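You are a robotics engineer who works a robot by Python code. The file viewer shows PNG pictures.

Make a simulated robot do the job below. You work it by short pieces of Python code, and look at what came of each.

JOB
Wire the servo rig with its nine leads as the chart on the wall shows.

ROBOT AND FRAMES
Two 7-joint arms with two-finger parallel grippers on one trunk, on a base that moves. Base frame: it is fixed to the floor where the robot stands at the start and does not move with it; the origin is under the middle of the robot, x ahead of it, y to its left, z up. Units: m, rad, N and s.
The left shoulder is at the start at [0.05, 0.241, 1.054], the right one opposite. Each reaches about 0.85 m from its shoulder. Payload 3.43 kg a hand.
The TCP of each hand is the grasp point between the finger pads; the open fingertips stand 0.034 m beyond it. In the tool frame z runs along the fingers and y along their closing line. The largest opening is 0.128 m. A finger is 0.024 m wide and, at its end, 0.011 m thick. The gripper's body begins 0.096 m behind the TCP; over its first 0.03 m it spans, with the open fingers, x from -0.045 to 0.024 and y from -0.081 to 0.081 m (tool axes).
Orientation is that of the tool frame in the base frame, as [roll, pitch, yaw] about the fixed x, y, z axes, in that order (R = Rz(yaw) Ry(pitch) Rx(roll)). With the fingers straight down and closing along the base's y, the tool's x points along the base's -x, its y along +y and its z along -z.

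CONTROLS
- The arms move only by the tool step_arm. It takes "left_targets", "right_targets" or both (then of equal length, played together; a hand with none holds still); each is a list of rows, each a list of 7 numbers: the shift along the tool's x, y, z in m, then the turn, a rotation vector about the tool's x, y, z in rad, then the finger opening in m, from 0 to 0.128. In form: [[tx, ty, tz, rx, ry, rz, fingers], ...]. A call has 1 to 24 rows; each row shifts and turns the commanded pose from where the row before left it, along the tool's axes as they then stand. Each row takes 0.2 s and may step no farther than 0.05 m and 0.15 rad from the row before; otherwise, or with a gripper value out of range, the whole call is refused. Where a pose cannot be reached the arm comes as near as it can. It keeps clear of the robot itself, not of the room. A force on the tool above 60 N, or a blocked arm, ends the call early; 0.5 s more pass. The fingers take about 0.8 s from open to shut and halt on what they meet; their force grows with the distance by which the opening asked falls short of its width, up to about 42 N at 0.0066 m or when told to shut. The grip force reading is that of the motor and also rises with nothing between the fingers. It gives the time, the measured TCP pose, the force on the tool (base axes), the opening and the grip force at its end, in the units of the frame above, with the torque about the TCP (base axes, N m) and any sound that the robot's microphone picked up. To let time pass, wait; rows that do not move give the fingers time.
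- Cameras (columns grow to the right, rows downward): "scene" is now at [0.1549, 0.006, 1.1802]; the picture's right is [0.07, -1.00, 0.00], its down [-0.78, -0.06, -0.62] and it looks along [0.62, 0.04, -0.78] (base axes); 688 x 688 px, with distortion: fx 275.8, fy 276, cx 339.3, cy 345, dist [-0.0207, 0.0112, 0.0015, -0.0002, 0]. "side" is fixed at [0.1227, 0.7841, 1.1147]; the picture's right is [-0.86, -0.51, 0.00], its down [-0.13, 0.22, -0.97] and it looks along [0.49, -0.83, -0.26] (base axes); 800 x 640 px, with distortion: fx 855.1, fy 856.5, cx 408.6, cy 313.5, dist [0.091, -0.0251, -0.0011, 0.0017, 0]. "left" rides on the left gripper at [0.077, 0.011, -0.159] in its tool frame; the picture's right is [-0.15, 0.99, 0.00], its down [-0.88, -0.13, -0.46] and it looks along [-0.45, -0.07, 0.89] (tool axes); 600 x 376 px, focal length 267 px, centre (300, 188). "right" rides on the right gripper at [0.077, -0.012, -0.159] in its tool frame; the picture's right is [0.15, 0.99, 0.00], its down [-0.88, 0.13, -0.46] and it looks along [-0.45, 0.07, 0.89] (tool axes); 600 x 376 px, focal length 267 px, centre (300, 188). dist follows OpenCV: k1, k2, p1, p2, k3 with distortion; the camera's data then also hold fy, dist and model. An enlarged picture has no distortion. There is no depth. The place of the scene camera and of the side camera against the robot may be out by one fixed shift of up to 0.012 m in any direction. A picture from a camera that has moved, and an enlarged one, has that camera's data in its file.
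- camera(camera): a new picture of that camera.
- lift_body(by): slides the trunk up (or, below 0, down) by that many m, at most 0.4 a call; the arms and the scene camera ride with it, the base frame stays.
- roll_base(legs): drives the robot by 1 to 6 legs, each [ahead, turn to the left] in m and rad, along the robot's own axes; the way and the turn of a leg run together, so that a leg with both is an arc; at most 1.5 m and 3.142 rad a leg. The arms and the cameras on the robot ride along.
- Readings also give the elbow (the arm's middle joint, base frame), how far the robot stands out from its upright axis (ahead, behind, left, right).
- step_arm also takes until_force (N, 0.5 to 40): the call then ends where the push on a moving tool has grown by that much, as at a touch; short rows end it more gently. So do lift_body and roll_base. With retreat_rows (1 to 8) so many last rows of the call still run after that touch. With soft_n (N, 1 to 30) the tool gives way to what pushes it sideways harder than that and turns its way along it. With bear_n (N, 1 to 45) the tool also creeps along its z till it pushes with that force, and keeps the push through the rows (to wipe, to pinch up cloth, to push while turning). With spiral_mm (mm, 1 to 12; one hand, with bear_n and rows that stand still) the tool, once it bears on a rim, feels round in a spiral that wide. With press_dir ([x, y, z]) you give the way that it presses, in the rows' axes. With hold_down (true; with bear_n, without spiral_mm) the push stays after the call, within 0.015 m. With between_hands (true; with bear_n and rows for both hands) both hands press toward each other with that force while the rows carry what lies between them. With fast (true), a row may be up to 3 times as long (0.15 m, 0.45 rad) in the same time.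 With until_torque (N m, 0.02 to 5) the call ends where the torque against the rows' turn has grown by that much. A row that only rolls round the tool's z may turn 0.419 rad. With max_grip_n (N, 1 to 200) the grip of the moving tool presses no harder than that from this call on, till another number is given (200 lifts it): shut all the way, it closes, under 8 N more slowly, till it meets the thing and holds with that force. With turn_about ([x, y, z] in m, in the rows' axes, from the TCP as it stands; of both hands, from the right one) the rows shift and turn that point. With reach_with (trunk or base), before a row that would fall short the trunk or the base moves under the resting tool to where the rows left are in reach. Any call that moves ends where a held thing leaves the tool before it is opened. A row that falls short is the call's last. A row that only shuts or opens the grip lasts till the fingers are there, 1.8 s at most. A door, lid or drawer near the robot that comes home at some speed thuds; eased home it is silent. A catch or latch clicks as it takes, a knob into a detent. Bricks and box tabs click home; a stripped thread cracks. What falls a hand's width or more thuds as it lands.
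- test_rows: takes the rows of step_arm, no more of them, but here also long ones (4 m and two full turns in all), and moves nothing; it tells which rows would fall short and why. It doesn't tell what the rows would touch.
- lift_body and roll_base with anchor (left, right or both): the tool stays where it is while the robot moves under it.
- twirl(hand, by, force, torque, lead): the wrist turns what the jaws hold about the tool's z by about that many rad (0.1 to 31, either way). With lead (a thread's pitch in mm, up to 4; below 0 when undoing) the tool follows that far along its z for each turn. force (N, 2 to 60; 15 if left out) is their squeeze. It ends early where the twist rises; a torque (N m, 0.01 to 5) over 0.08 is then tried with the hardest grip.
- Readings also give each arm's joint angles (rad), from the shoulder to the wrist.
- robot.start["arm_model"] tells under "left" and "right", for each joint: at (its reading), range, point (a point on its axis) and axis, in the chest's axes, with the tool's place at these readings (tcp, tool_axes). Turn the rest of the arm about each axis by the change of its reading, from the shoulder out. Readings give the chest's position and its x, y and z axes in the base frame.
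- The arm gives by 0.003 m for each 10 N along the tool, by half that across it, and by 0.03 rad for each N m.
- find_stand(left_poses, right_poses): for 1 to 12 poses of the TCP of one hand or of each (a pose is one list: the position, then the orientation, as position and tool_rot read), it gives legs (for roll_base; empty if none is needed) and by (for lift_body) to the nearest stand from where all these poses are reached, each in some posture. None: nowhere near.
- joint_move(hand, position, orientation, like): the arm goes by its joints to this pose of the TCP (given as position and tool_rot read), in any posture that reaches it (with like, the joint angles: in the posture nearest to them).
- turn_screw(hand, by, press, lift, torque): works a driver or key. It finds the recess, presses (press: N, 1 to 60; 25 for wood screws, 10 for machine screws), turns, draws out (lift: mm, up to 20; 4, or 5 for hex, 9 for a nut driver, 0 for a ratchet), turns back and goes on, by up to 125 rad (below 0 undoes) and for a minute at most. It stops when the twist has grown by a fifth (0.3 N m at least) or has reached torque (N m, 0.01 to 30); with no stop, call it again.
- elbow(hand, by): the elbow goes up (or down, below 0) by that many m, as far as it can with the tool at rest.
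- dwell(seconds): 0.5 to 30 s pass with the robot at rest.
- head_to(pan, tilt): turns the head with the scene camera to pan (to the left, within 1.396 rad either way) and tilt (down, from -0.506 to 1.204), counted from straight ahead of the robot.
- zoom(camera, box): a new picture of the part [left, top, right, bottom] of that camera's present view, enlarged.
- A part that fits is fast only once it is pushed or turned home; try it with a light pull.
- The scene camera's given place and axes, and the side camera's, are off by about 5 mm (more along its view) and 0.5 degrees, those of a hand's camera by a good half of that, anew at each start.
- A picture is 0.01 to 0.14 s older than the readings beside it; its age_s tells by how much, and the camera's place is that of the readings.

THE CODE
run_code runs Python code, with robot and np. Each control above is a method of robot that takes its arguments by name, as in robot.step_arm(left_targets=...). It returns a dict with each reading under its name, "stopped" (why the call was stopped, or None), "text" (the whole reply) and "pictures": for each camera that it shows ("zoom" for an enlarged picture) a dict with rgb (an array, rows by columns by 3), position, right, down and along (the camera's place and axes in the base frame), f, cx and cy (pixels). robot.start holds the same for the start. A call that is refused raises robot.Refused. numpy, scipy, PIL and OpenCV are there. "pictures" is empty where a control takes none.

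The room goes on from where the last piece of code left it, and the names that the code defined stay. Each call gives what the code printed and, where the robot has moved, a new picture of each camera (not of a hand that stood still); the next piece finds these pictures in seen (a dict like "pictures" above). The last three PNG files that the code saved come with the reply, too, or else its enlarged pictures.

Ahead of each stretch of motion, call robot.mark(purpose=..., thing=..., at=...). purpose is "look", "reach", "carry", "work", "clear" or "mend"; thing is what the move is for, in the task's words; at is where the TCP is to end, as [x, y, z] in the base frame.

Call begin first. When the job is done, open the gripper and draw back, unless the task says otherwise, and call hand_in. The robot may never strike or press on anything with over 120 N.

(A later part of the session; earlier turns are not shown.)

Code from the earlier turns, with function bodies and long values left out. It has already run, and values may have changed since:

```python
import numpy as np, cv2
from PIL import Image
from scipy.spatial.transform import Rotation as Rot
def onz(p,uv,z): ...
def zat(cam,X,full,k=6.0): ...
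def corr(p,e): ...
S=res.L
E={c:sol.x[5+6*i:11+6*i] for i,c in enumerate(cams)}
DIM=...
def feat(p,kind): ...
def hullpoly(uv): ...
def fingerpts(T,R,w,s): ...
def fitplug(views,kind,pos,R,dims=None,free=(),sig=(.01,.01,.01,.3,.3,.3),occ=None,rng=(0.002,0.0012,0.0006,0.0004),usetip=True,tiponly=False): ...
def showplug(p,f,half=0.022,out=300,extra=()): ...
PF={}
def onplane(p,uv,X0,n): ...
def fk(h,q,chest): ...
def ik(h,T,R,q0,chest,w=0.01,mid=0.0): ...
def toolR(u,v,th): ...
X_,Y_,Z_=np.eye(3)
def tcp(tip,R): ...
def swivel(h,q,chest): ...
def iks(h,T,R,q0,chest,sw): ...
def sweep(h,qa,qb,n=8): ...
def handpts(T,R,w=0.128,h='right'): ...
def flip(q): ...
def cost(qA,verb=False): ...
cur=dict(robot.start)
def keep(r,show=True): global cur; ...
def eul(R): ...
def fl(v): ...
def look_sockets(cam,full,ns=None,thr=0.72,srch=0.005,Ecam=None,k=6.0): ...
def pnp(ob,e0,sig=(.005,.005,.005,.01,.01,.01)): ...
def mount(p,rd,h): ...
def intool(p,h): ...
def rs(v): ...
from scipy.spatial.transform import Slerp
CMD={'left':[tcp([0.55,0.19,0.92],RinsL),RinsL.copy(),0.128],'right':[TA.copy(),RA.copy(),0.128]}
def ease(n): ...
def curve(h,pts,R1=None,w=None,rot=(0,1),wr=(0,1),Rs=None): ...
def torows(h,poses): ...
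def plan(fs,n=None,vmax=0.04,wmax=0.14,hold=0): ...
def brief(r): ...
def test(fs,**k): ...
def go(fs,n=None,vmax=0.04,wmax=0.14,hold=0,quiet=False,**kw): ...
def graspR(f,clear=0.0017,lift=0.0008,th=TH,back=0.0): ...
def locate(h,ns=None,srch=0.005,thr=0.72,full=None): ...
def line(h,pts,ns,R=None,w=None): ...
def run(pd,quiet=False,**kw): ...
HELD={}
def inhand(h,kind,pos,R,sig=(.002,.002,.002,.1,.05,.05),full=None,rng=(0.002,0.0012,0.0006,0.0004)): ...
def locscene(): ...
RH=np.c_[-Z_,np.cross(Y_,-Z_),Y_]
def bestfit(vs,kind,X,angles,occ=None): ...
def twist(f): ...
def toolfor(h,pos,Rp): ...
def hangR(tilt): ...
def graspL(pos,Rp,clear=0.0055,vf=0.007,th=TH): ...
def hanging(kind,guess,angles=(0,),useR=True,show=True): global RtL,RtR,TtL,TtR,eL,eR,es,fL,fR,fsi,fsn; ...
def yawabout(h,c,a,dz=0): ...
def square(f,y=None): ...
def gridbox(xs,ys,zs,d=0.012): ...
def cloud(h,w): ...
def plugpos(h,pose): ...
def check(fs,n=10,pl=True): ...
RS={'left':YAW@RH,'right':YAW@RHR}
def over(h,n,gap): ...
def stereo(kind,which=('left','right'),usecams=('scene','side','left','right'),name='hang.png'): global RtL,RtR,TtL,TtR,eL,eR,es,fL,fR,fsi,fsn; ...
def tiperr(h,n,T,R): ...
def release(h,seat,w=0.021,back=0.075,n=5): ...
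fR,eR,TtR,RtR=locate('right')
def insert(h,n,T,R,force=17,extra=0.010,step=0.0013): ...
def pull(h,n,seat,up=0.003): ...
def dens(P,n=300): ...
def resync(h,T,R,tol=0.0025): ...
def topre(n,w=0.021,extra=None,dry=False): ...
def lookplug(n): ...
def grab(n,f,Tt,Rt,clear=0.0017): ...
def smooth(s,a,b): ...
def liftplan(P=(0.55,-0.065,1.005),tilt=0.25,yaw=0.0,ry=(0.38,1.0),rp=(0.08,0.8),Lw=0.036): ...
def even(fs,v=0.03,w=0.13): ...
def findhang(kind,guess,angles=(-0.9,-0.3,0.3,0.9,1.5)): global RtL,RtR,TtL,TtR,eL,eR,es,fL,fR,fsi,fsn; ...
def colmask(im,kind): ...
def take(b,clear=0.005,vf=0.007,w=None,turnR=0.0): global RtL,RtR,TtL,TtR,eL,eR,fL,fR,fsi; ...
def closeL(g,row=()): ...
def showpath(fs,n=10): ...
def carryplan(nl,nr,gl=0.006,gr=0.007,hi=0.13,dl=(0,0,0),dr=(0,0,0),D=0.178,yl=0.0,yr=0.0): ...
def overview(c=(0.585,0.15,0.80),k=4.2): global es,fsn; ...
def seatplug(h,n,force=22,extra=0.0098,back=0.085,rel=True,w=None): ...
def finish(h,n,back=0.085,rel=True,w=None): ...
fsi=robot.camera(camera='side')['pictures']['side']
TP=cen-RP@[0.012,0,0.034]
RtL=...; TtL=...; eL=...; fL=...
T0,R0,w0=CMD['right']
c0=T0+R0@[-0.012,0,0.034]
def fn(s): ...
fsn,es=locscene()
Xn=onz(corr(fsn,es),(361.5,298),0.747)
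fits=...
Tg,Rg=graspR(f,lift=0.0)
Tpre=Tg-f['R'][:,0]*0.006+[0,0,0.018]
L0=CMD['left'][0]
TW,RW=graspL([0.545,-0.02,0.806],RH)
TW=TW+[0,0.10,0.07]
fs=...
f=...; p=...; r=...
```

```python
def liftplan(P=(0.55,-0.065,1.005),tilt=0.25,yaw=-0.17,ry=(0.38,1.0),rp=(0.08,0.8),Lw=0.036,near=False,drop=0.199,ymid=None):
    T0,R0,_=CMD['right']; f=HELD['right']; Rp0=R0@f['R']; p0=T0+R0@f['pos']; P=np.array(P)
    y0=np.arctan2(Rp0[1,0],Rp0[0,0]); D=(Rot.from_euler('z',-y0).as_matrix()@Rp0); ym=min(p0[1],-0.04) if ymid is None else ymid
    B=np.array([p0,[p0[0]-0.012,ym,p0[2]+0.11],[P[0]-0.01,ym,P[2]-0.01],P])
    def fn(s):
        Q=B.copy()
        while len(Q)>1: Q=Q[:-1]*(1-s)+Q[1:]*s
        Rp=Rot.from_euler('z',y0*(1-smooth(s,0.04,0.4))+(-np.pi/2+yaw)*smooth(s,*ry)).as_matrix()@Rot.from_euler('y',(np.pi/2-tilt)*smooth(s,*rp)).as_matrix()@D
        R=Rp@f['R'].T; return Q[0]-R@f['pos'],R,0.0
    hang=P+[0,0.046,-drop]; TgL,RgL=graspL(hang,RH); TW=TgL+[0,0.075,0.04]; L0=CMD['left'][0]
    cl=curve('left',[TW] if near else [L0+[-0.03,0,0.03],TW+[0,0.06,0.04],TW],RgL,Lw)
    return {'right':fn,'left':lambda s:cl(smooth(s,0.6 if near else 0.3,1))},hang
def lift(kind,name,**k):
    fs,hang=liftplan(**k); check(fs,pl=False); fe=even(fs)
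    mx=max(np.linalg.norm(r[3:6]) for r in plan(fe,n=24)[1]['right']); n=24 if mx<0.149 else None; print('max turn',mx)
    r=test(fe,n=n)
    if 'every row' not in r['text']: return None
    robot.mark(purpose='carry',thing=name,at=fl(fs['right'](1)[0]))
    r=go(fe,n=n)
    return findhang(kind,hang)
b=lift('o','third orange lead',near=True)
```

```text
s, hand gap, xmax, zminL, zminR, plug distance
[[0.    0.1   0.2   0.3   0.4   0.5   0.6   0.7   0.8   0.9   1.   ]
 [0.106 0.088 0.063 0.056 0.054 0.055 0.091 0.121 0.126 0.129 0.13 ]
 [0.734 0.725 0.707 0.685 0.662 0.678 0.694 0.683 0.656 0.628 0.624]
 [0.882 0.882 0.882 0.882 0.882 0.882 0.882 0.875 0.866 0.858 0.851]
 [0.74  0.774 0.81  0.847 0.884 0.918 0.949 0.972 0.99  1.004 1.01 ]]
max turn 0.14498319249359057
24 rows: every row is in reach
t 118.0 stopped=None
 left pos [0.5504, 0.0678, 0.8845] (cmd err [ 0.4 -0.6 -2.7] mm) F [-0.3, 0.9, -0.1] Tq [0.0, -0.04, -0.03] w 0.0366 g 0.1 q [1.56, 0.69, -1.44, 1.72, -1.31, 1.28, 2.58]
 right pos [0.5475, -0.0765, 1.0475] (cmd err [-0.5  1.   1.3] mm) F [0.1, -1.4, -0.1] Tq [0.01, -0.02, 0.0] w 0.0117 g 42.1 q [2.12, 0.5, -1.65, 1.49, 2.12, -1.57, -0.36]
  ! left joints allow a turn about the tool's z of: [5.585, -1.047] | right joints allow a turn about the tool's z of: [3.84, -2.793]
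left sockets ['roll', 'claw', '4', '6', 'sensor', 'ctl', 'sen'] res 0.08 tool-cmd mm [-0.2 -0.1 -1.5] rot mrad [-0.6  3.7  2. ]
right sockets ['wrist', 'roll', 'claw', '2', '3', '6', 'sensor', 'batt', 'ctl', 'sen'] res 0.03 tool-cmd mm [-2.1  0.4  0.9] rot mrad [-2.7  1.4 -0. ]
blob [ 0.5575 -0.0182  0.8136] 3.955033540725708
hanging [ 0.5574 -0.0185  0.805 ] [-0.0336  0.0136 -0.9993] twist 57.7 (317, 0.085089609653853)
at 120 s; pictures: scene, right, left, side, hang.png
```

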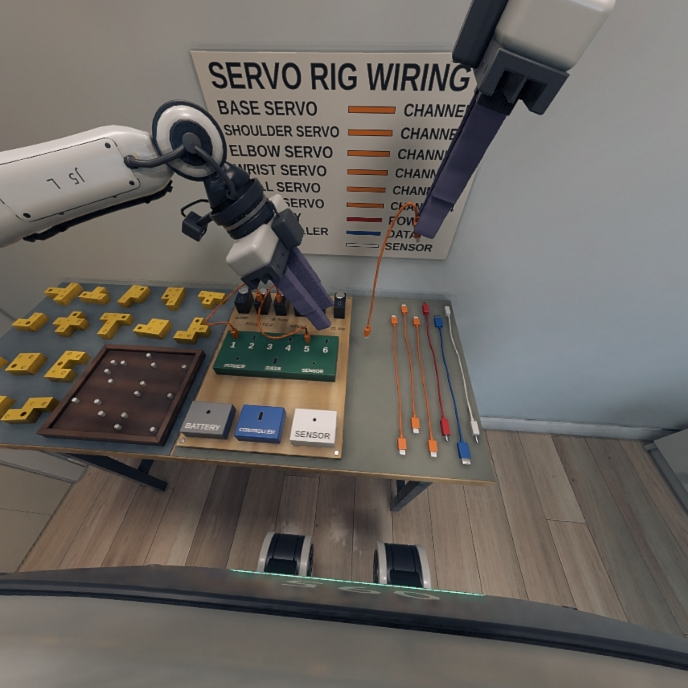

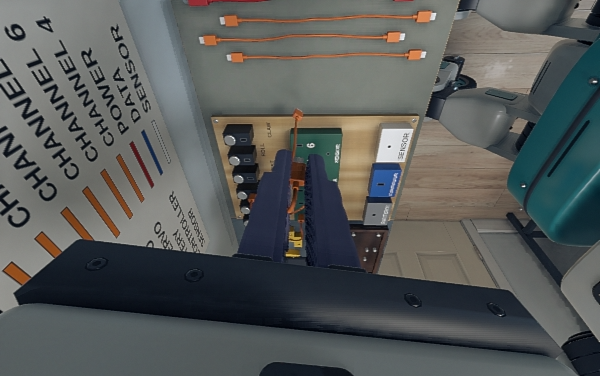

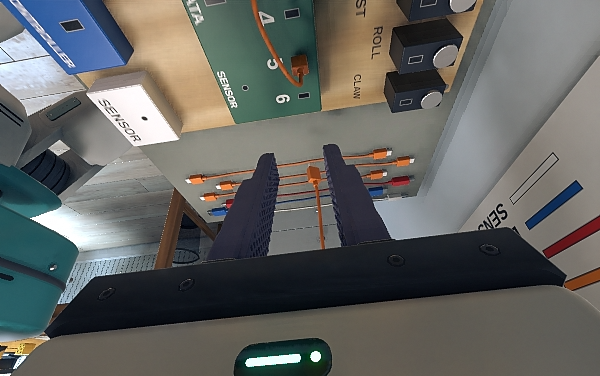

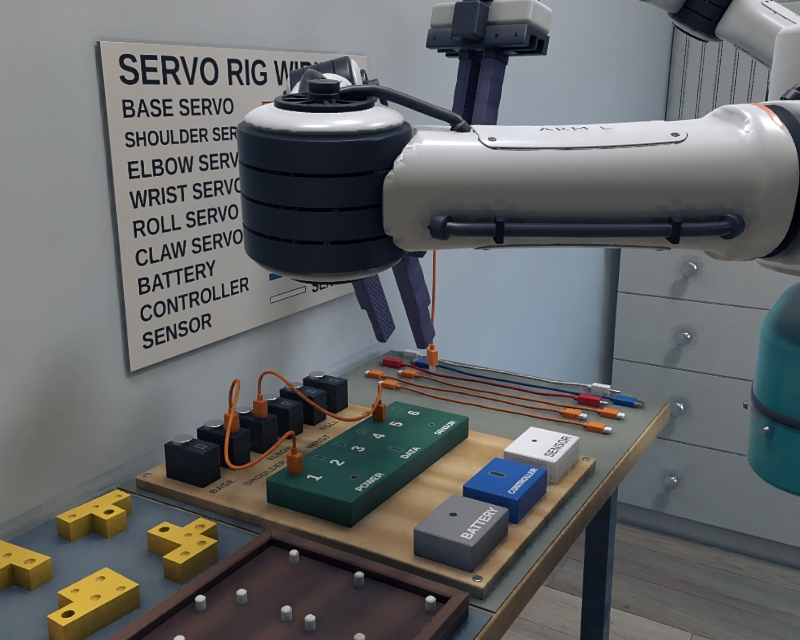

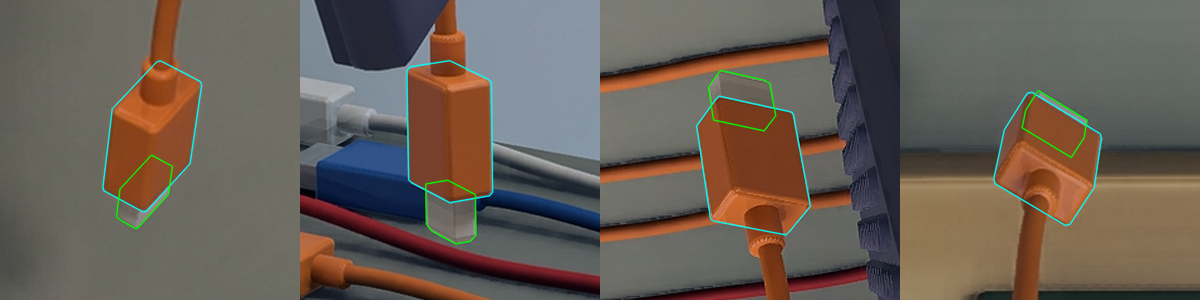

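```python
f=take(b)
```

```text
Traceback (most recent call last):
  File "code64", line 2, in <module>
    f=take(b)
  File "code46", line 13, in take
    r=go(fs,n=7+int(abs(turnR)*10),quiet=True)
  File "code21", line 58, in go
    r=keep(robot.step_arm(**{h+'_targets':rows[h][i:i+sz] for h in rows},**kw),False)
           ~~~~~~~~~~~~~~^^^^^^^^^^^^^^^^^^^^^^^^^^^^^^^^^^^^^^^^^^^^^^^^^^^^^
Refused: row 3 steps farther than a row can; nothing moved
at 120 s; pictures: scene, side
```

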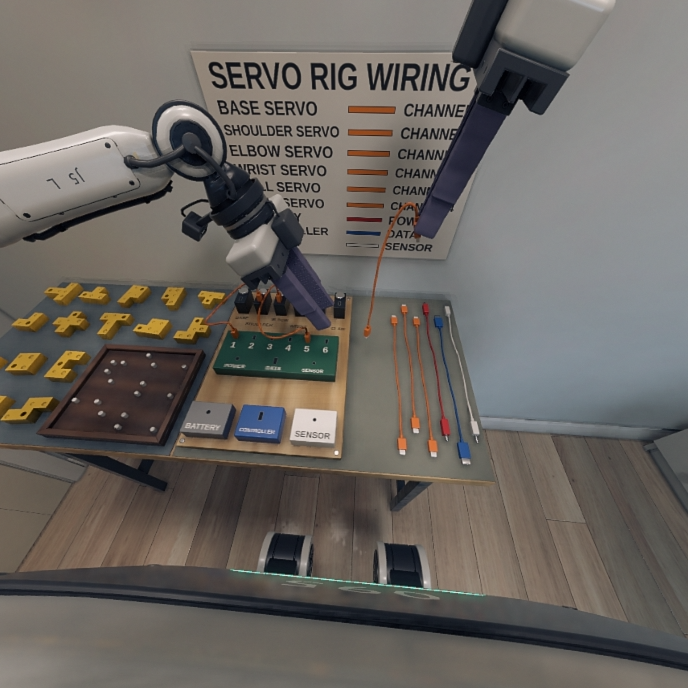

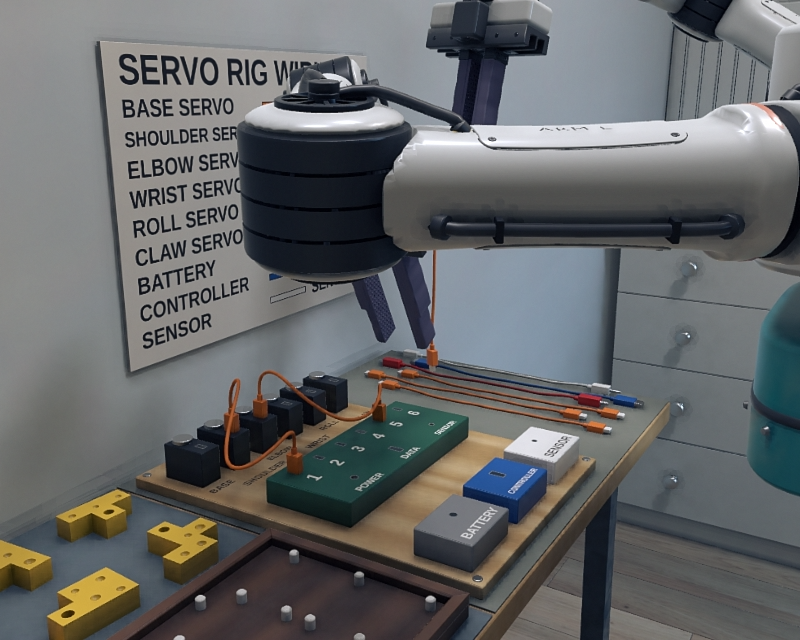

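```python
def plan(fs,n=None,vmax=0.04,wmax=0.14,hold=0):
    if n: vmax,wmax=0.049,0.1495
    for m in range(n or 2,49):
        ps={h:[f(s) for s in ease(m)] for h,f in fs.items()}; rows={h:torows(h,p) for h,p in ps.items()}
        if all(max(np.linalg.norm(r[:3]) for r in R)<=vmax and max(np.linalg.norm(r[3:6]) for r in R)<=wmax for R in rows.values()): break
    for h in rows:
        for i in range(hold): rows[h].append([0.]*6+[rows[h][-1][6]]); ps[h].append(ps[h][-1])
    return ps,rows
def take(b,clear=0.005,vf=0.007,w=None,turnR=0.0):
    global fsi,fL,eL,TtL,RtL,fR,eR,TtR,RtR
    k=b['kind']; off=TtL-CMD['left'][0]; w=w or DIM[k][1]+0.013
    a=np.radians(twist(b)-90)+turnR; Rp=Rot.from_euler('z',a).as_matrix()@RH
    TgL,RgL=graspL(b['pos'],Rp,clear=clear,vf=vf)
    fs={'left':curve('left',[TgL-off+Rp[:,2]*0.05+[0,0,0.025],TgL-off+Rp[:,2]*0.025+[0,0,0.01],TgL-off],RgL,w,rot=(0,0.6),wr=(0.5,1))}
    if turnR:
        fy=yawabout('right',b['pos'],turnR); fs['right']=lambda s:fy(smooth(s,0,0.6))
    n=7+int(abs(turnR)*10)
    r=robot.test_rows(**{h+'_targets':v for h,v in plan(fs,n=n)[1].items()})
    if 'every row' not in r['text']: print(r['text']); return None
    robot.mark(purpose='reach',thing='hanging plug of the lead',at=fl(TgL))
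    r=go(fs,n=n,quiet=True)
    for it in range(2):
        fsi=robot.camera(camera='side')['pictures']['side']; fL,eL,TtL,RtL=locate('left'); fR,eR,TtR,RtR=locate('right')
        vs=[corr(zat(c,b['pos'],corr(fu,e)),e) for c,fu,e in [('side',fsi,E['side']),('left',fL,eL),('right',fR,eR)]]
        occ=[fingerpts(TtL,RtL,cur['left_grip_width'],s) for s in(-1,1)]
        g=fitplug(vs,k,b['pos'],Rp,rng=(.004,.003,.002,.0012,.0006,.0004),sig=(.005,.005,.005,.3,.05,.05),occ=[occ]*3,usetip=k=='o')
        pos=RtL.T@(g['pos']-TtL); want=RgL.T@(b['pos']-TgL); d=pos-want
        print('in tool',pos,'off mm',d*1000,'twist %.1f'%twist(g),g['q'])
        row=[showplug(p,g,extra=occ) for p in vs]; Image.fromarray(np.hstack(row)).save('hang.png')
        globals()['lastg']=g
        if g['q'][0]<40 or g['q'][1]>0.13 or abs(twist(g)-90-np.degrees(a))>12: print('unsure'); return None
        if np.hypot(d[0],d[2])<0.0018 and abs(d[1])<0.003: break
        if it==1: return None
        run({'left':line('left',[CMD['left'][0]+RtL@d],[2])},quiet=True); b=g
    return closeL(g,row)
f=take(b)
```

```text
left sockets ['sensor', 'sen'] res 0.00 tool-cmd mm [-0.9 -1.  -3. ] rot mrad [ 1.3  4.7 -2.8]
right sockets ['roll', 'claw', '3', 'sensor', 'batt', 'ctl', 'sen'] res 0.03 tool-cmd mm [-2.1  0.3  0.9] rot mrad [-2.6  1.4 -0.1]
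in tool [0.0088 0.0006 0.0402] off mm [ 0.6051  0.5544 -1.5167] twist 57.5 (179, 0.05626616664695793)
t 123.5 stopped=None
 left pos [0.5645, -0.0085, 0.8445] (cmd err [ 0.4 -0.5 -2.6] mm) F [0.0, 0.7, -0.3] Tq [-0.03, -0.02, -0.01] w 0.0117 g 42.0 q [1.48, 0.3, -1.45, 1.24, -1.22, 1.46, 1.93]
 right pos [0.5476, -0.0765, 1.0475] (cmd err [-0.4  1.   1.3] mm) F [0.2, 0.5, -0.9] Tq [0.0, 0.0, 0.05] w 0.0117 g 42.4 q [2.12, 0.5, -1.65, 1.49, 2.12, -1.57, -0.36]
  ! left_mean force: [0.04, 0.07, 0.02] | right_mean force: [0.14, -0.17, -0.26] | left joints allow a turn about the tool's z of: [4.887, -1.571]
held [ 0.0086 -0.0002  0.04  ] [ 0.4336 -0.0005  0.9011] (9, 0.06947479082338132)
at 124 s; pictures: scene, left, side, hang.png
```

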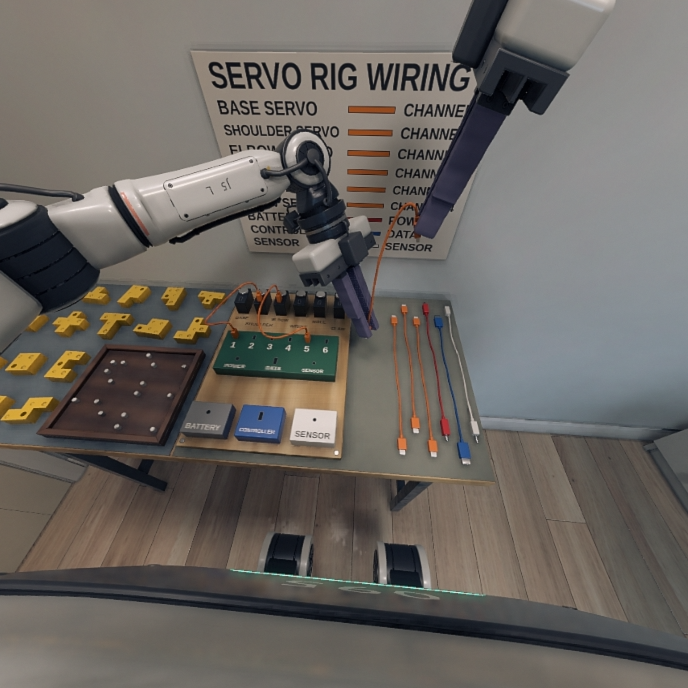

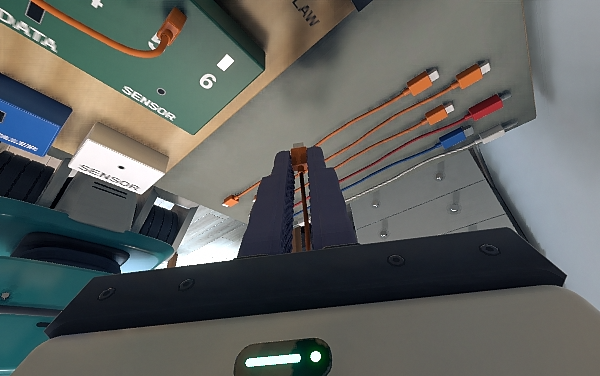

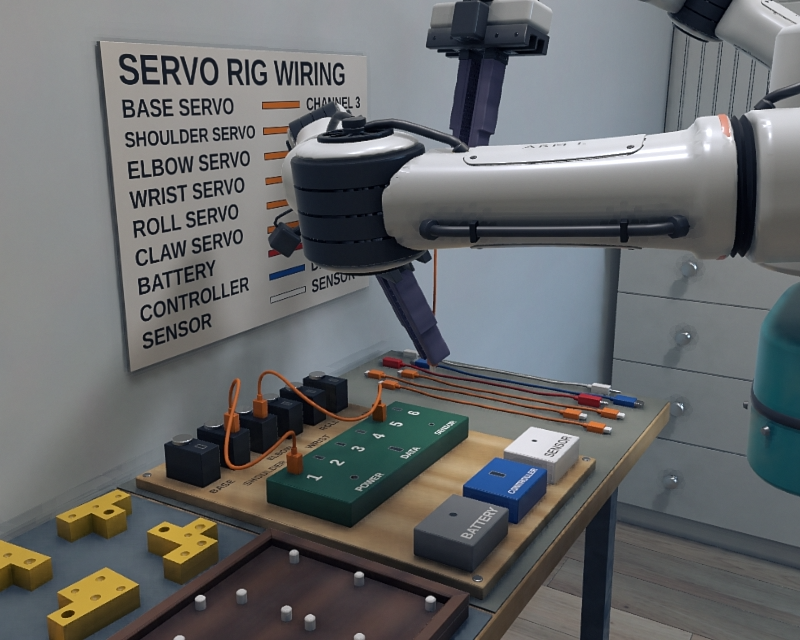

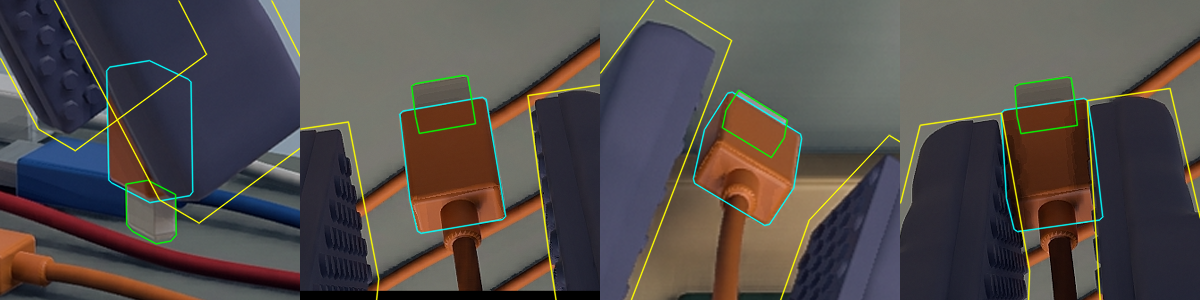

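```python
def carryplan(nl,nr,gl=0.006,gr=0.007,hi=0.13,dl=(0,0,0),dr=(0,0,0),D=0.178,yl=0.0,yr=0.0,am=None,lean=(0,0,0),bow=0.03):
    PL=S[nl]+[0,0,HELD['left']['d'][3]+gl]+dl; PR=S[nr]+[0,0,HELD['right']['d'][3]+gr]+dr; lean=np.array(lean)
    pl0=plugpos('left',CMD['left']); pr0=plugpos('right',CMD['right'])
    RL1=Rot.from_euler('z',yl).as_matrix()@RS['left']@HELD['left']['R'].T; RR1=Rot.from_euler('z',yr).as_matrix()@RS['right']@HELD['right']['R'].T
    B=np.array([pl0,pl0+[0.005,0.01,0.08],(pl0+PL)/2+[bow,0,hi*0.8],PL+lean+[0,0,hi*0.9],PL+lean+[0,0,hi*0.6],PL])
    def sph(d):
        a=np.arctan2(d[1],d[0]); a=(a+1.5*np.pi)%(2*np.pi)-1.5*np.pi
        return np.linalg.norm(d),a,np.arcsin(d[2]/np.linalg.norm(d))
    d0,a0,e0=sph(pr0-pl0); d1,a1,e1=sph(PR-PL)
    SL=Slerp([0,1],Rot.from_matrix([CMD['left'][1],RL1])); SR=Slerp([0,1],Rot.from_matrix([CMD['right'][1],RR1]))
    def pL(s):
        Q=B.copy()
        while len(Q)>1: Q=Q[:-1]*(1-s)+Q[1:]*s
        return Q[0]
    def fl_(s): R=SL(smooth(s,0,.6)).as_matrix(); return pL(s)-R@HELD['left']['pos'],R,0.0
    def fr_(s):
        d=d0+(D-d0)*smooth(s,0,.4)+(d1-D)*smooth(s,.6,.97); e=e0+(0.15-e0)*smooth(s,0,.65)+(e1-0.15)*smooth(s,.75,1)
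        a=a0+(a1-a0)*smooth(s,0,.8) if am is None else a0+(am-a0)*smooth(s,0,.5)+(a1-am)*smooth(s,.62,1)
        p=pL(s)+d*np.array([np.cos(e)*np.cos(a),np.cos(e)*np.sin(a),np.sin(e)]); R=SR(smooth(s,0,.6)).as_matrix()
        return p-R@HELD['right']['pos'],R,0.0
    return {'left':fl_,'right':fr_}
fs=carryplan('2','wrist',am=np.radians(-66),lean=(0,0.025,0),bow=0.0); check(fs); showpath(fs); fe=even(fs); r=test(fe,vmax=0.03)
```

```text
s, hand gap, xmax, zminL, zminR, plug distance
[[0.    0.1   0.2   0.3   0.4   0.5   0.6   0.7   0.8   0.9   1.   ]
 [0.071 0.086 0.104 0.126 0.146 0.146 0.146 0.13  0.107 0.086 0.075]
 [0.688 0.68  0.668 0.659 0.681 0.7   0.704 0.711 0.72  0.724 0.727]
 [0.811 0.845 0.869 0.885 0.893 0.894 0.888 0.876 0.856 0.829 0.794]
 [1.01  1.031 1.031 1.015 0.987 0.955 0.922 0.898 0.874 0.841 0.802]
 [0.203 0.198 0.191 0.183 0.178 0.178 0.178 0.165 0.146 0.128 0.12 ]]
[[ 0.558  0.56   0.56   0.56   0.559  0.559  0.559  0.558  0.558  0.558  0.558]
 [-0.017 -0.004  0.022  0.058  0.098  0.136  0.169  0.192  0.205  0.205  0.196]
 [ 0.808  0.842  0.866  0.881  0.889  0.89   0.884  0.872  0.852  0.825  0.79 ]
 [ 0.55   0.554  0.566  0.585  0.608  0.627  0.63   0.637  0.646  0.65   0.653]
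 [-0.065 -0.075 -0.078 -0.067 -0.044 -0.016  0.01   0.049  0.089  0.117  0.123]
 [ 1.005  1.026  1.027  1.012  0.985  0.954  0.921  0.897  0.873  0.84   0.801]]
17 rows: every row is in reach
at 124 s; pictures: scene, side
```

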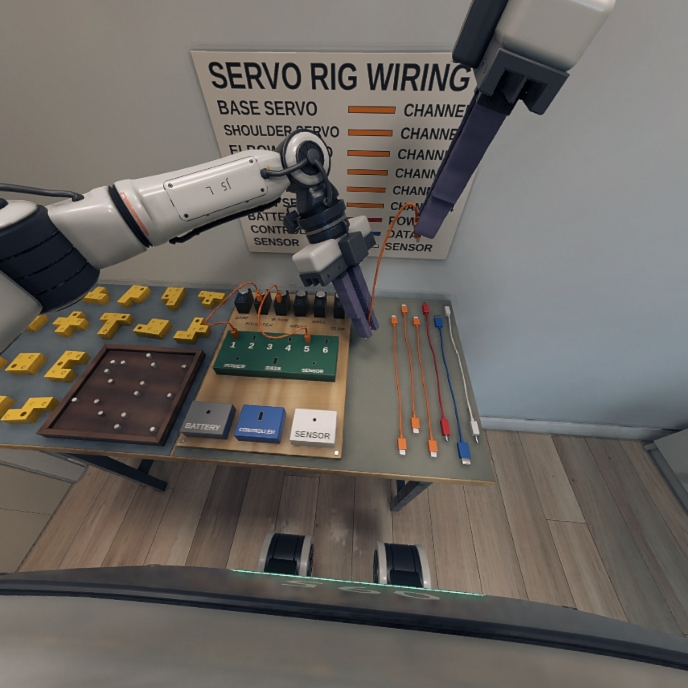

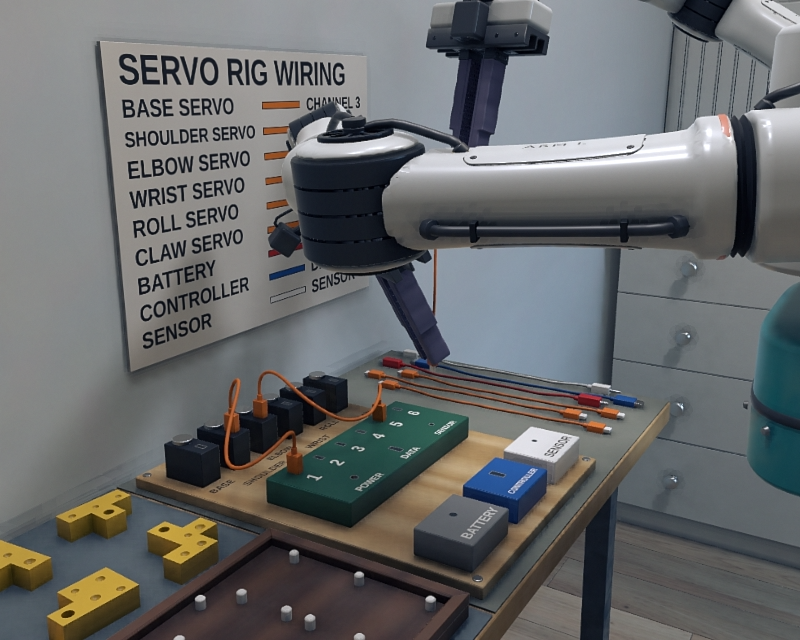

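```python
robot.mark(purpose='carry',thing='orange lead: wrist servo to channel 2',at=fl(fs['left'](1)[0]))
r=go(fe,vmax=0.03)
def refine(o,h,n,apply=False,use=(1,2,3)):
    pos,Rp,vs,occ=o[h]; k=HELD[h]['kind']; vs=[vs[i] for i in use]
    g=fitplug(vs,k,pos,Rp,sig=(.001,.001,.001,.01,.03,.01),occ=[occ]*len(vs),rng=(.0015,.001,.0006,.0004),usetip=k=='o')
    T,R=(TtL,RtL) if h=='left' else (TtR,RtR); L=g['d'][3]
    d=(g['pos']+g['R'][:,0]*L)-(pos+Rp[:,0]*L)
    print(h,'tip-socket',(tiperr(h,n,T,R)*1000).round(2),'multi-view shift mm',(d*1000).round(2),'axis',g['R'][:,0],g['q'])
    if apply: HELD[h]=square(dict(g,pos=R.T@(g['pos']-T),R=R.T@g['R']))
    return g
o=stereo('o'); gl=refine(o,'left','2'); gr=refine(o,'right','wrist')
```

```text
t 127.3 stopped=None
 left pos [0.5593, 0.2054, 0.8282] (cmd err [ 0.8 -0.2 -1.7] mm) F [0.0, -0.5, 0.6] Tq [0.03, -0.01, 0.04] w 0.0117 g 41.3 q [1.47, 0.98, -1.48, 1.69, -1.28, 1.3, 2.23]
 right pos [0.6529, 0.0983, 0.8386] (cmd err [-0.2 -2.1  0.6] mm) F [-0.2, -0.3, -0.2] Tq [0.0, 0.0, 0.01] w 0.0117 g 42.1 q [1.61, 0.0, -1.69, 0.86, 2.02, -1.15, -0.8]
  ! left joints allow a turn about the tool's z of: [5.236, -0.698] | right joints allow a turn about the tool's z of: [4.014, -2.094]
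left sockets ['base', 'wrist', '2', 'power', 'batt', 'ctl', 'sen'] res 0.10 tool-cmd mm [ 0.  -0.8 -1.2] rot mrad [ 4.5 -2.2 -4.9]
right sockets ['wrist', 'roll', 'claw', '2', '3', '4', '6', 'power', 'data', 'sensor', 'batt', 'ctl'] res 0.07 tool-cmd mm [-1.4 -1.2  0.9] rot mrad [-2.  -6.  -0.9]
left tip-socket [ 0.08 -0.59  4.74] multi-view shift mm [-0.05 -0.41 -0.59] axis [ 0.0006  0.021  -0.9998] (115, 0.08662580672323318)
right tip-socket [-1.08 -1.26  7.87] multi-view shift mm [ 0.21 -0.   -0.34] axis [ 0.0079  0.0025 -1.    ] (95, 0.07328991062156223)
at 127 s; pictures: scene, right, left, side, hang.png
```

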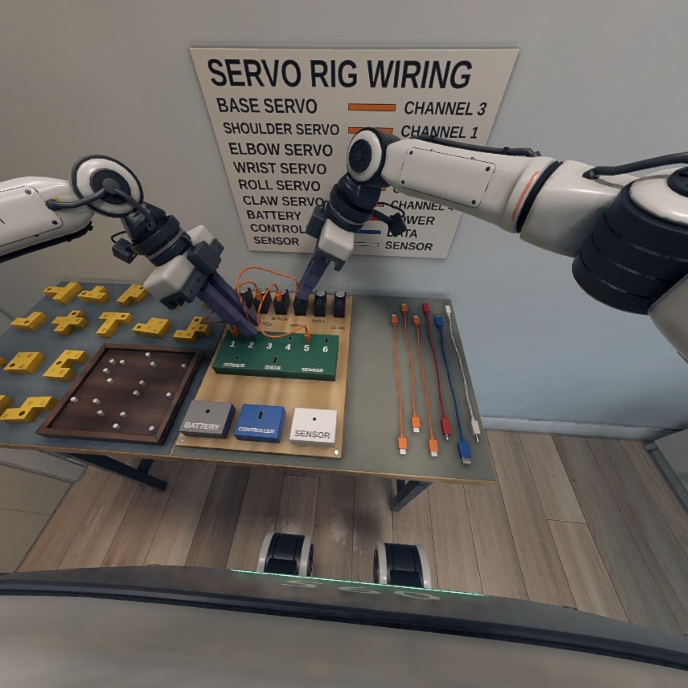

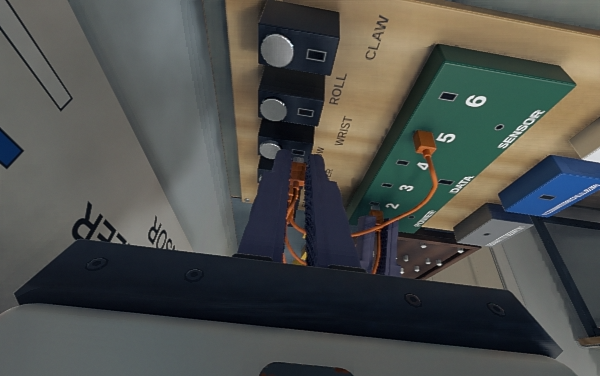

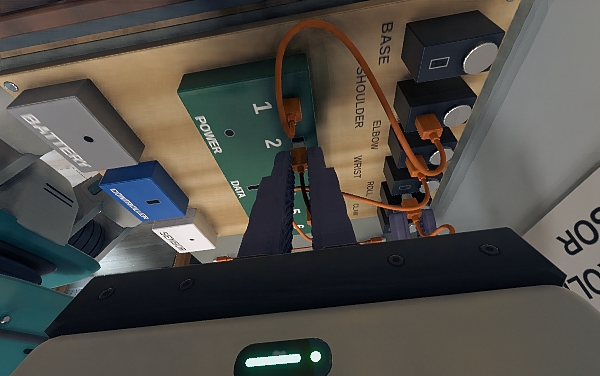

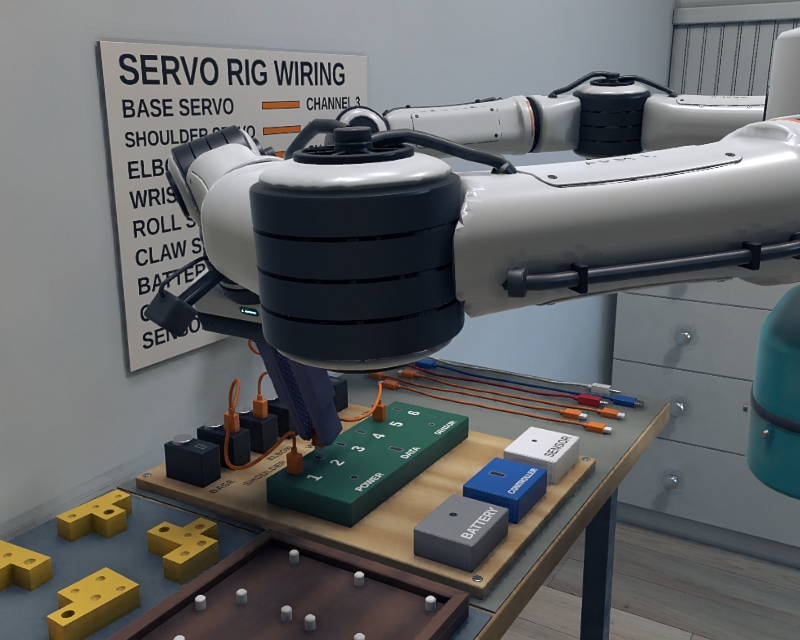

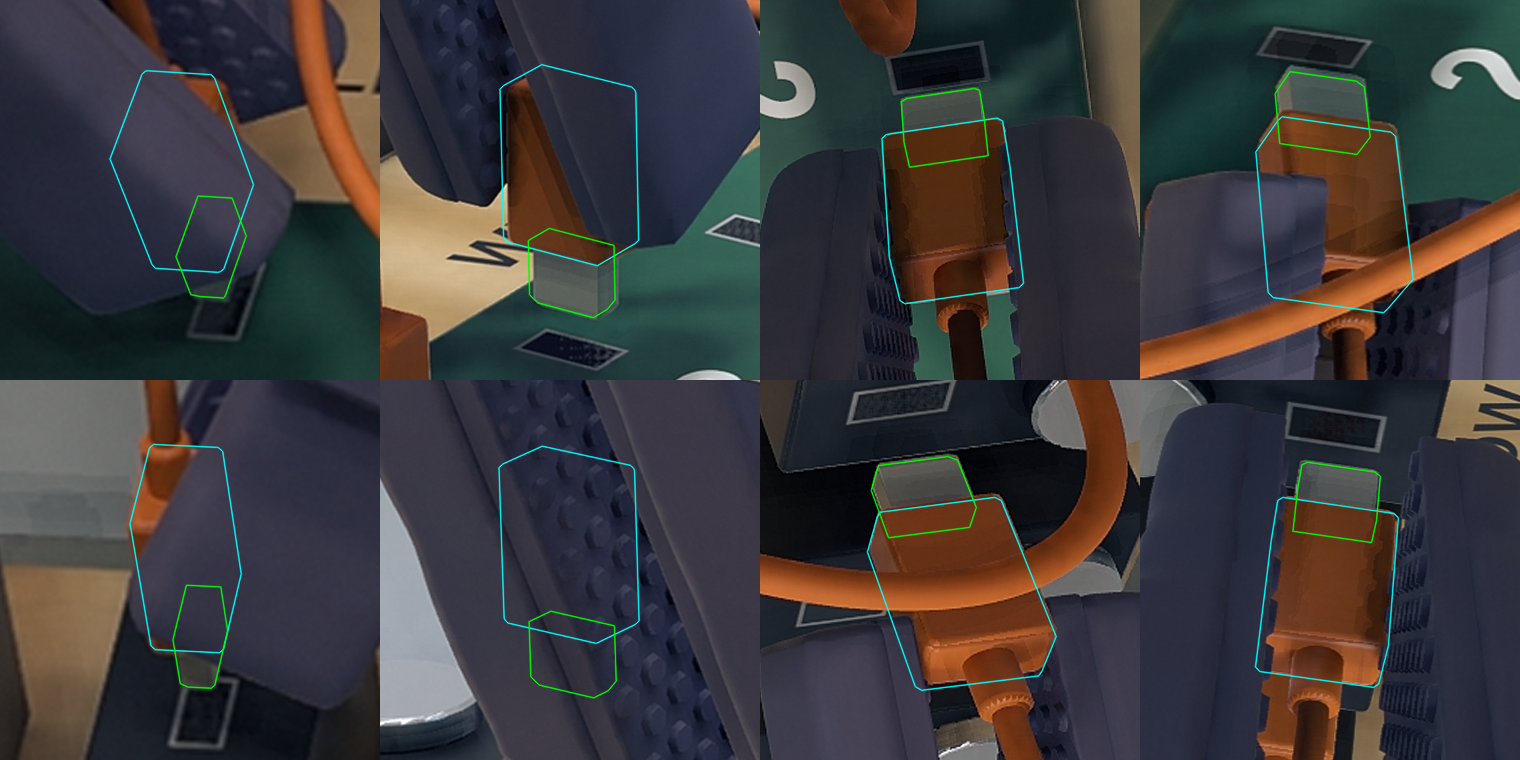

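```python
gl=refine(o,'left','2',apply=True); print(HELD['left']['pos'],HELD['left']['R'][:,0])
def insert(h,n,T,R,force=17,extra=0.010,step=0.0013):
    e=tiperr(h,n,T,R); C,Rc,w=CMD[h]; f=HELD[h]; L=f['d'][3]; tp=f['pos']+f['R'][:,0]*L
    u=R@f['R'][:,0]; rv=np.cross(u,-Z_); Rn=Rot.from_rotvec(rv).as_matrix()@Rc if np.linalg.norm(rv)>0.012 else Rc
    C=C+Rc@tp-Rn@tp
    A=C-e+[0,0,0.0015]; B=C-e-[0,0,L+extra]
    robot.mark(purpose='work',thing='plug into '+n+' socket',at=fl(C-e-[0,0,L]))
    m=int(np.ceil((A[2]-B[2])/step)); m=min(m,21)
    r=run({h:line(h,[A,B],[3,m],R=Rn)},until_force=force)
    return r,C-e-[0,0,L]
okL=seatplug('left','2')
if okL: okR=seatplug('right','wrist',back=0.085)
pa,pb=overview()
```

```text
left tip-socket [ 0.08 -0.59  4.74] multi-view shift mm [-0.05 -0.41 -0.59] axis [ 0.0006  0.021  -0.9998] (115, 0.08662580672323318)
[ 0.0083 -0.0002  0.0408] [0.4483 0.     0.8939]
left sockets ['base', 'wrist', '2', 'power', 'batt', 'ctl', 'sen'] res 0.10 tool-cmd mm [ 0.  -0.8 -1.2] rot mrad [ 4.5 -2.2 -4.9]
before [ 0.0429 -1.0074  4.1467]
t 131.1 stopped=None
 left pos [0.5598, 0.2068, 0.8157] (cmd err [ 1.2 -0.8  7.2] mm) F [-2.7, 1.8, 18.1] Tq [-0.15, 0.02, -0.03] w 0.0117 g 42.2 q [1.43, 0.99, -1.48, 1.67, -1.26, 1.26, 2.18]
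 right pos [0.651, 0.0996, 0.8399] (cmd err [-2.1 -0.8  1.9] mm) F [0.9, -0.2, -0.5] Tq [-0.02, 0.01, 0.02] w 0.0117 g 42.1 q [1.61, 0.0, -1.69, 0.86, 2.02, -1.15, -0.8]
  ! left joints allow a turn about the tool's z of: [5.236, -0.873] | heard: snap
left sockets ['base', 'wrist', 'power', 'batt', 'ctl', 'sen'] res 0.08 tool-cmd mm [ 0.1 -0.4  8.3] rot mrad [-9.  -6.4 -5. ]
pressed [ 0.2509 -0.1926 -7.3369] snap True
t 132.4 stopped=None
 left pos [0.5599, 0.2065, 0.8159] (cmd err [ 1.3 -1.1 -4.4] mm) F [2.0, -3.2, -3.7] Tq [-0.13, -0.09, 0.0] w 0.0117 g 42.3 q [1.44, 0.99, -1.48, 1.68, -1.27, 1.27, 2.19]
 right pos [0.6528, 0.099, 0.8381] (cmd err [-0.3 -1.4  0.1] mm) F [0.3, 0.5, -1.6] Tq [-0.03, -0.03, 0.0] w 0.0117 g 42.3 q [1.61, 0.0, -1.69, 0.86, 2.02, -1.15, -0.8]
  ! left_mean force: [1.66, -3.45, -3.28] | right_mean force: [0.49, -0.06, -0.22] | left joints allow a turn about the tool's z of: [5.236, -0.873]
left sockets ['base', 'wrist', 'roll', 'power', 'batt', 'ctl', 'sen'] res 0.09 tool-cmd mm [ 0.3 -0.7 -3.4] rot mrad [-1.7 -1.5 -4.5]
after pull tip-socket [ 0.205  -0.1417 -7.2939]
right sockets ['wrist', 'roll', 'claw', '3', '4', '6', 'power', 'data', 'sensor', 'batt', 'ctl'] res 0.08 tool-cmd mm [-1.8 -1.2  1.2] rot mrad [-2.6 -5.3 -0.3]
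before [-1.5361 -1.2838  8.122 ]
t 138.3 stopped=None
 left pos [0.5575, 0.2465, 0.9004] (cmd err [-1.2  0.4 -0.2] mm) F [0.0, -0.4, 0.2] Tq [0.01, 0.0, -0.01] w 0.0207 g 0.1 q [1.57, 1.04, -1.4, 1.63, -1.18, 1.48, 2.17]
 right pos [0.6529, 0.1001, 0.8244] (cmd err [-1.7 -1.5 11.5] mm) F [-2.5, -4.1, 18.1] Tq [0.29, 0.1, 0.04] w 0.0117 g 41.8 q [1.57, 0.0, -1.68, 0.84, 2.0, -1.13, -0.83]
  ! right joints allow a turn about the tool's z of: [4.014, -2.094] | heard: snap
right sockets ['roll', 'claw', '3', '4', '6', 'data', 'sensor', 'batt', 'ctl'] res 0.06 tool-cmd mm [-1.8 -1.8 10.6] rot mrad [13.  -7.4  0.2]
pressed [ 0.0429  0.0269 -7.2042] snap True
t 139.6 stopped=None
 left pos [0.5591, 0.2463, 0.8993] (cmd err [ 0.4  0.2 -1.3] mm) F [-0.1, -0.5, -0.5] Tq [0.0, -0.05, -0.01] w 0.0207 g 0.1 q [1.57, 1.04, -1.4, 1.63, -1.18, 1.48, 2.17]
 right pos [0.6534, 0.1006, 0.8238] (cmd err [-1.2 -1.  -0.9] mm) F [-0.3, 0.3, -2.4] Tq [0.02, -0.02, 0.01] w 0.0117 g 42.3 q [1.58, -0.01, -1.68, 0.84, 1.99, -1.14, -0.82]
  ! left_mean force: [0.39, -0.17, 0.25] | right_mean force: [0.53, 0.61, -1.96] | right joints allow a turn about the tool's z of: [4.014, -2.094]
right sockets ['roll', 'claw', '3', '4', '6', 'data', 'sensor', 'batt', 'ctl'] res 0.12 tool-cmd mm [-1.7 -1.2 -0.7] rot mrad [-3.6 -4.9 -0.4]
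after pull tip-socket [ 0.02   -0.0715 -7.1138]
at 142 s; pictures: scene, right, left, side, hang.png
```

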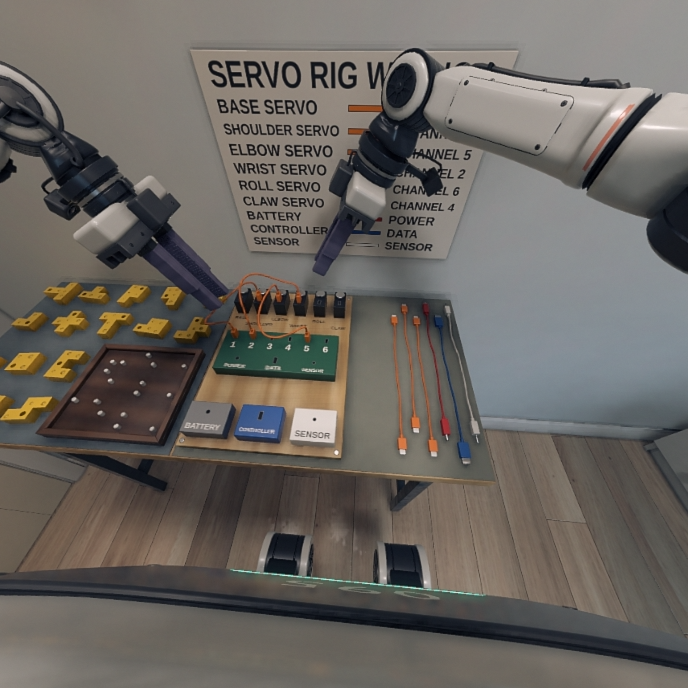

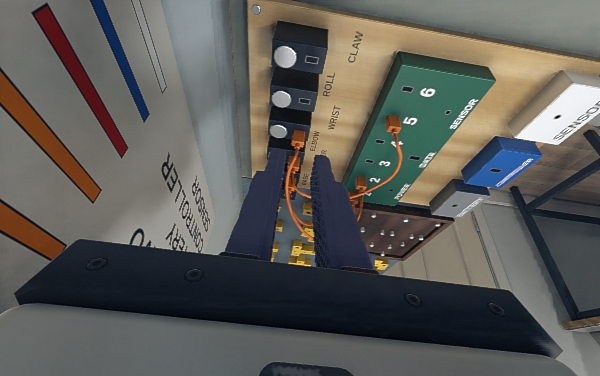

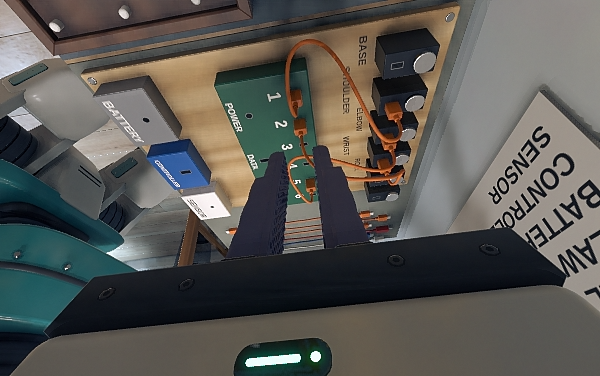

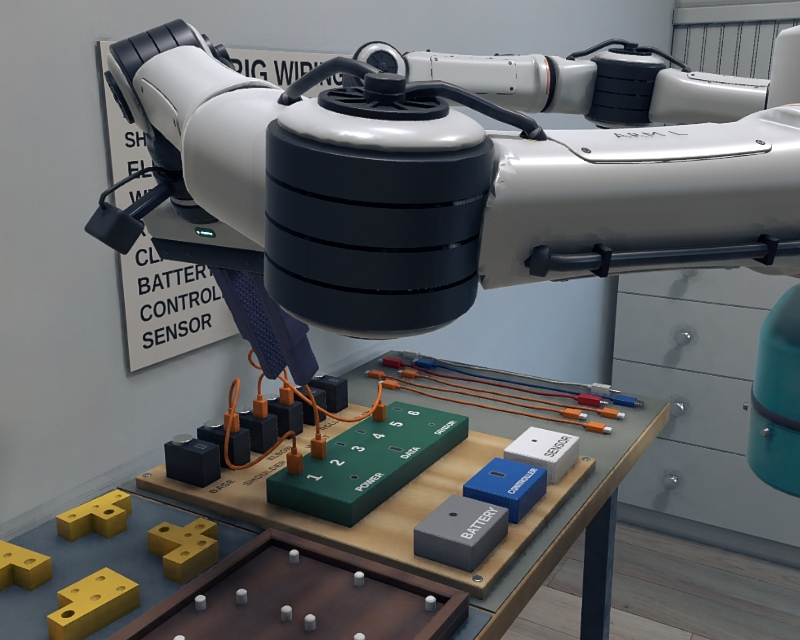

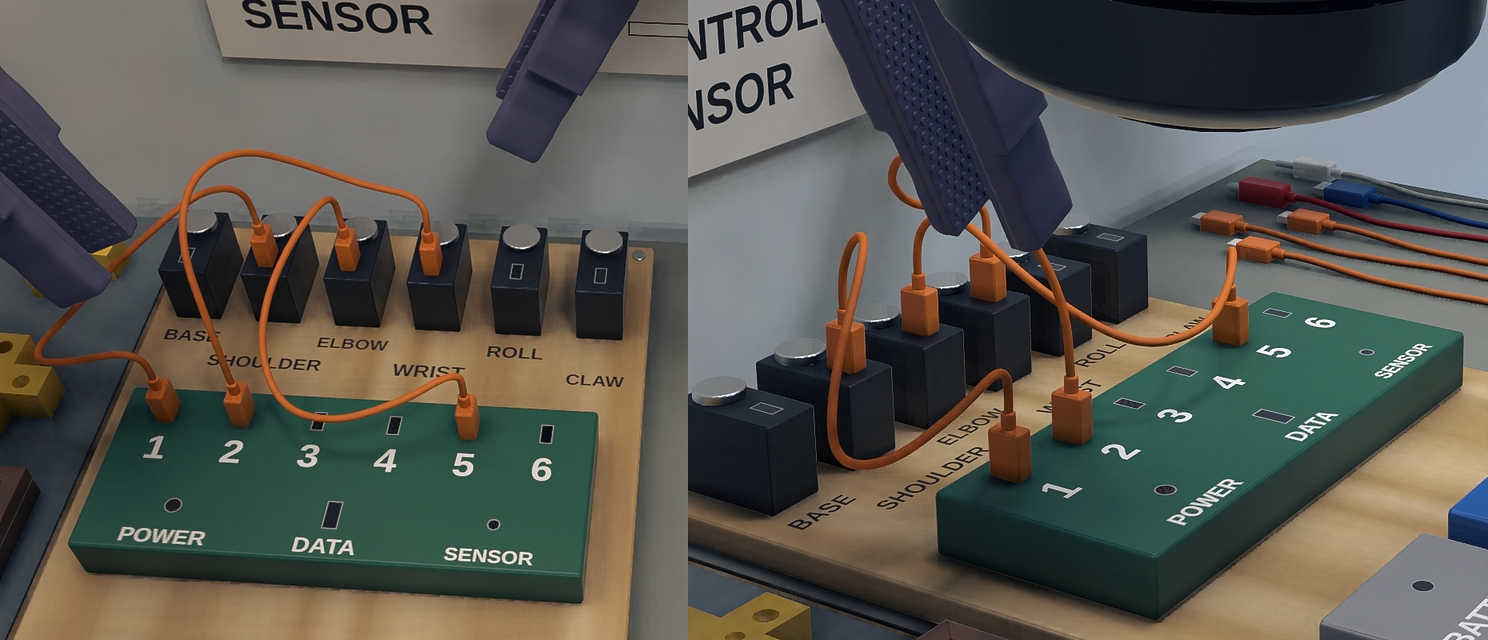

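```python
def topre(n,w=0.021,first=(0,-0.04,0.03),dy=0.0):
    Tg,Rg=graspR(PF[n],lift=0.0); Tpre=Tg+[-0.008,dy,0.020]; T0=CMD['right'][0]
    fs={'right':curve('right',[T0+first,Tpre+[-0.03,-0.01,0.11],Tpre+[0,0,0.03],Tpre],Rg,w,rot=(0.03,0.8),wr=(0,0.5))}
    check(fs,pl=False); fe=even(fs); r=test(fe)
    xm=max((cloud('right',w)@fs['right'](s)[1].T+fs['right'](s)[0])[:,0].max() for s in np.linspace(0,1,21))
    if 'every row' not in r['text'] or xm>0.733: print('not run',xm); return False
    robot.mark(purpose='reach',thing='lead '+n+', far plug',at=fl(Tpre))
    r=go(fe); return not r['stopped']
def pick(n,clear=0.0017,**k):
    if not topre(n,**k): return None
    f,p,occ,Tt,Rt=lookplug(n)
    if f['q'][0]>40 and f['q'][1]<0.12 and f['R'][:,0]@PF[n]['R'][:,0]>0.995 and np.linalg.norm(f['pos']-PF[n]['pos'])<0.002: return grab(n,f,Tt,Rt,clear)
    Image.fromarray(showplug(p,f,0.024,600,occ)).save('hang.png'); globals().update(lastf=f,lastT=(Tt,Rt)); return None
g=pick('o5',first=(-0.02,-0.05,0.02))
```

```text
s, hand gap, xmax, zminL, zminR, plug distance
[[0.    0.1   0.2   0.3   0.4   0.5   0.6   0.7   0.8   0.9   1.   ]
 [0.139 0.166 0.2   0.226 0.236 0.233 0.23  0.235 0.249 0.251 0.251]
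 [0.729 0.719 0.704 0.684 0.674 0.676 0.678 0.68  0.682 0.686 0.687]
 [0.865 0.865 0.865 0.865 0.865 0.865 0.865 0.865 0.865 0.865 0.865]
 [0.869 0.871 0.869 0.863 0.85  0.836 0.821 0.806 0.794 0.775 0.761]]
19 rows: every row is in reach
t 145.8 stopped=None
 left pos [0.559, 0.2462, 0.8988] (cmd err [ 0.3  0.1 -1.8] mm) F [0.0, 0.1, -0.7] Tq [-0.02, -0.02, -0.01] w 0.0207 g 0.1 q [1.56, 1.04, -1.4, 1.63, -1.18, 1.48, 2.17]
 right pos [0.6508, -0.1053, 0.7896] (cmd err [-0.6 -0.8  2.3] mm) F [0.3, -0.3, 0.6] Tq [0.0, 0.0, 0.01] w 0.0206 g 0.1 q [1.67, 0.4, -2.24, 1.95, 0.24, -1.3, -1.02]
  ! right joints allow a turn about the tool's z of: [5.585, -2.269]
right sockets ['claw'] res 0.00 tool-cmd mm [-1.2 -2.   0.9] rot mrad [-5.1 -2.7 -0.1]
plug [ 0.6964 -0.1042  0.7446] [ 0.9999  0.0096 -0.0063] (90, 0.05243621630654252) moved mm [-0.2634  0.2044  0.0071]
t 148.4 stopped=None
 left pos [0.559, 0.2462, 0.8991] (cmd err [ 0.3  0.1 -1.5] mm) F [-0.2, 0.8, 0.2] Tq [0.02, 0.0, 0.01] w 0.0207 g 0.0 q [1.56, 1.04, -1.4, 1.63, -1.18, 1.47, 2.17]
 right pos [0.659, -0.1049, 0.7677] (cmd err [-1.3 -2.3  1.3] mm) F [-0.5, -0.5, 0.0] Tq [-0.02, -0.02, 0.02] w 0.0118 g 42.2 q [1.58, 0.41, -2.2, 1.87, 0.18, -1.27, -1.05]
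  ! left_mean force: [0.32, 0.13, -0.08] | right_mean force: [-0.03, 0.11, 0.11] | right joints allow a turn about the tool's z of: [5.585, -2.269]
right sockets ['claw'] res 0.00 tool-cmd mm [-1.3 -2.   1. ] rot mrad [-2.9 -5.7  1.4]
held [-0.0027 -0.      0.044 ] [0.4581 0.0078 0.8889] (32, 0.029541353267772845)
at 148 s; pictures: scene, right, side, hang.png
```

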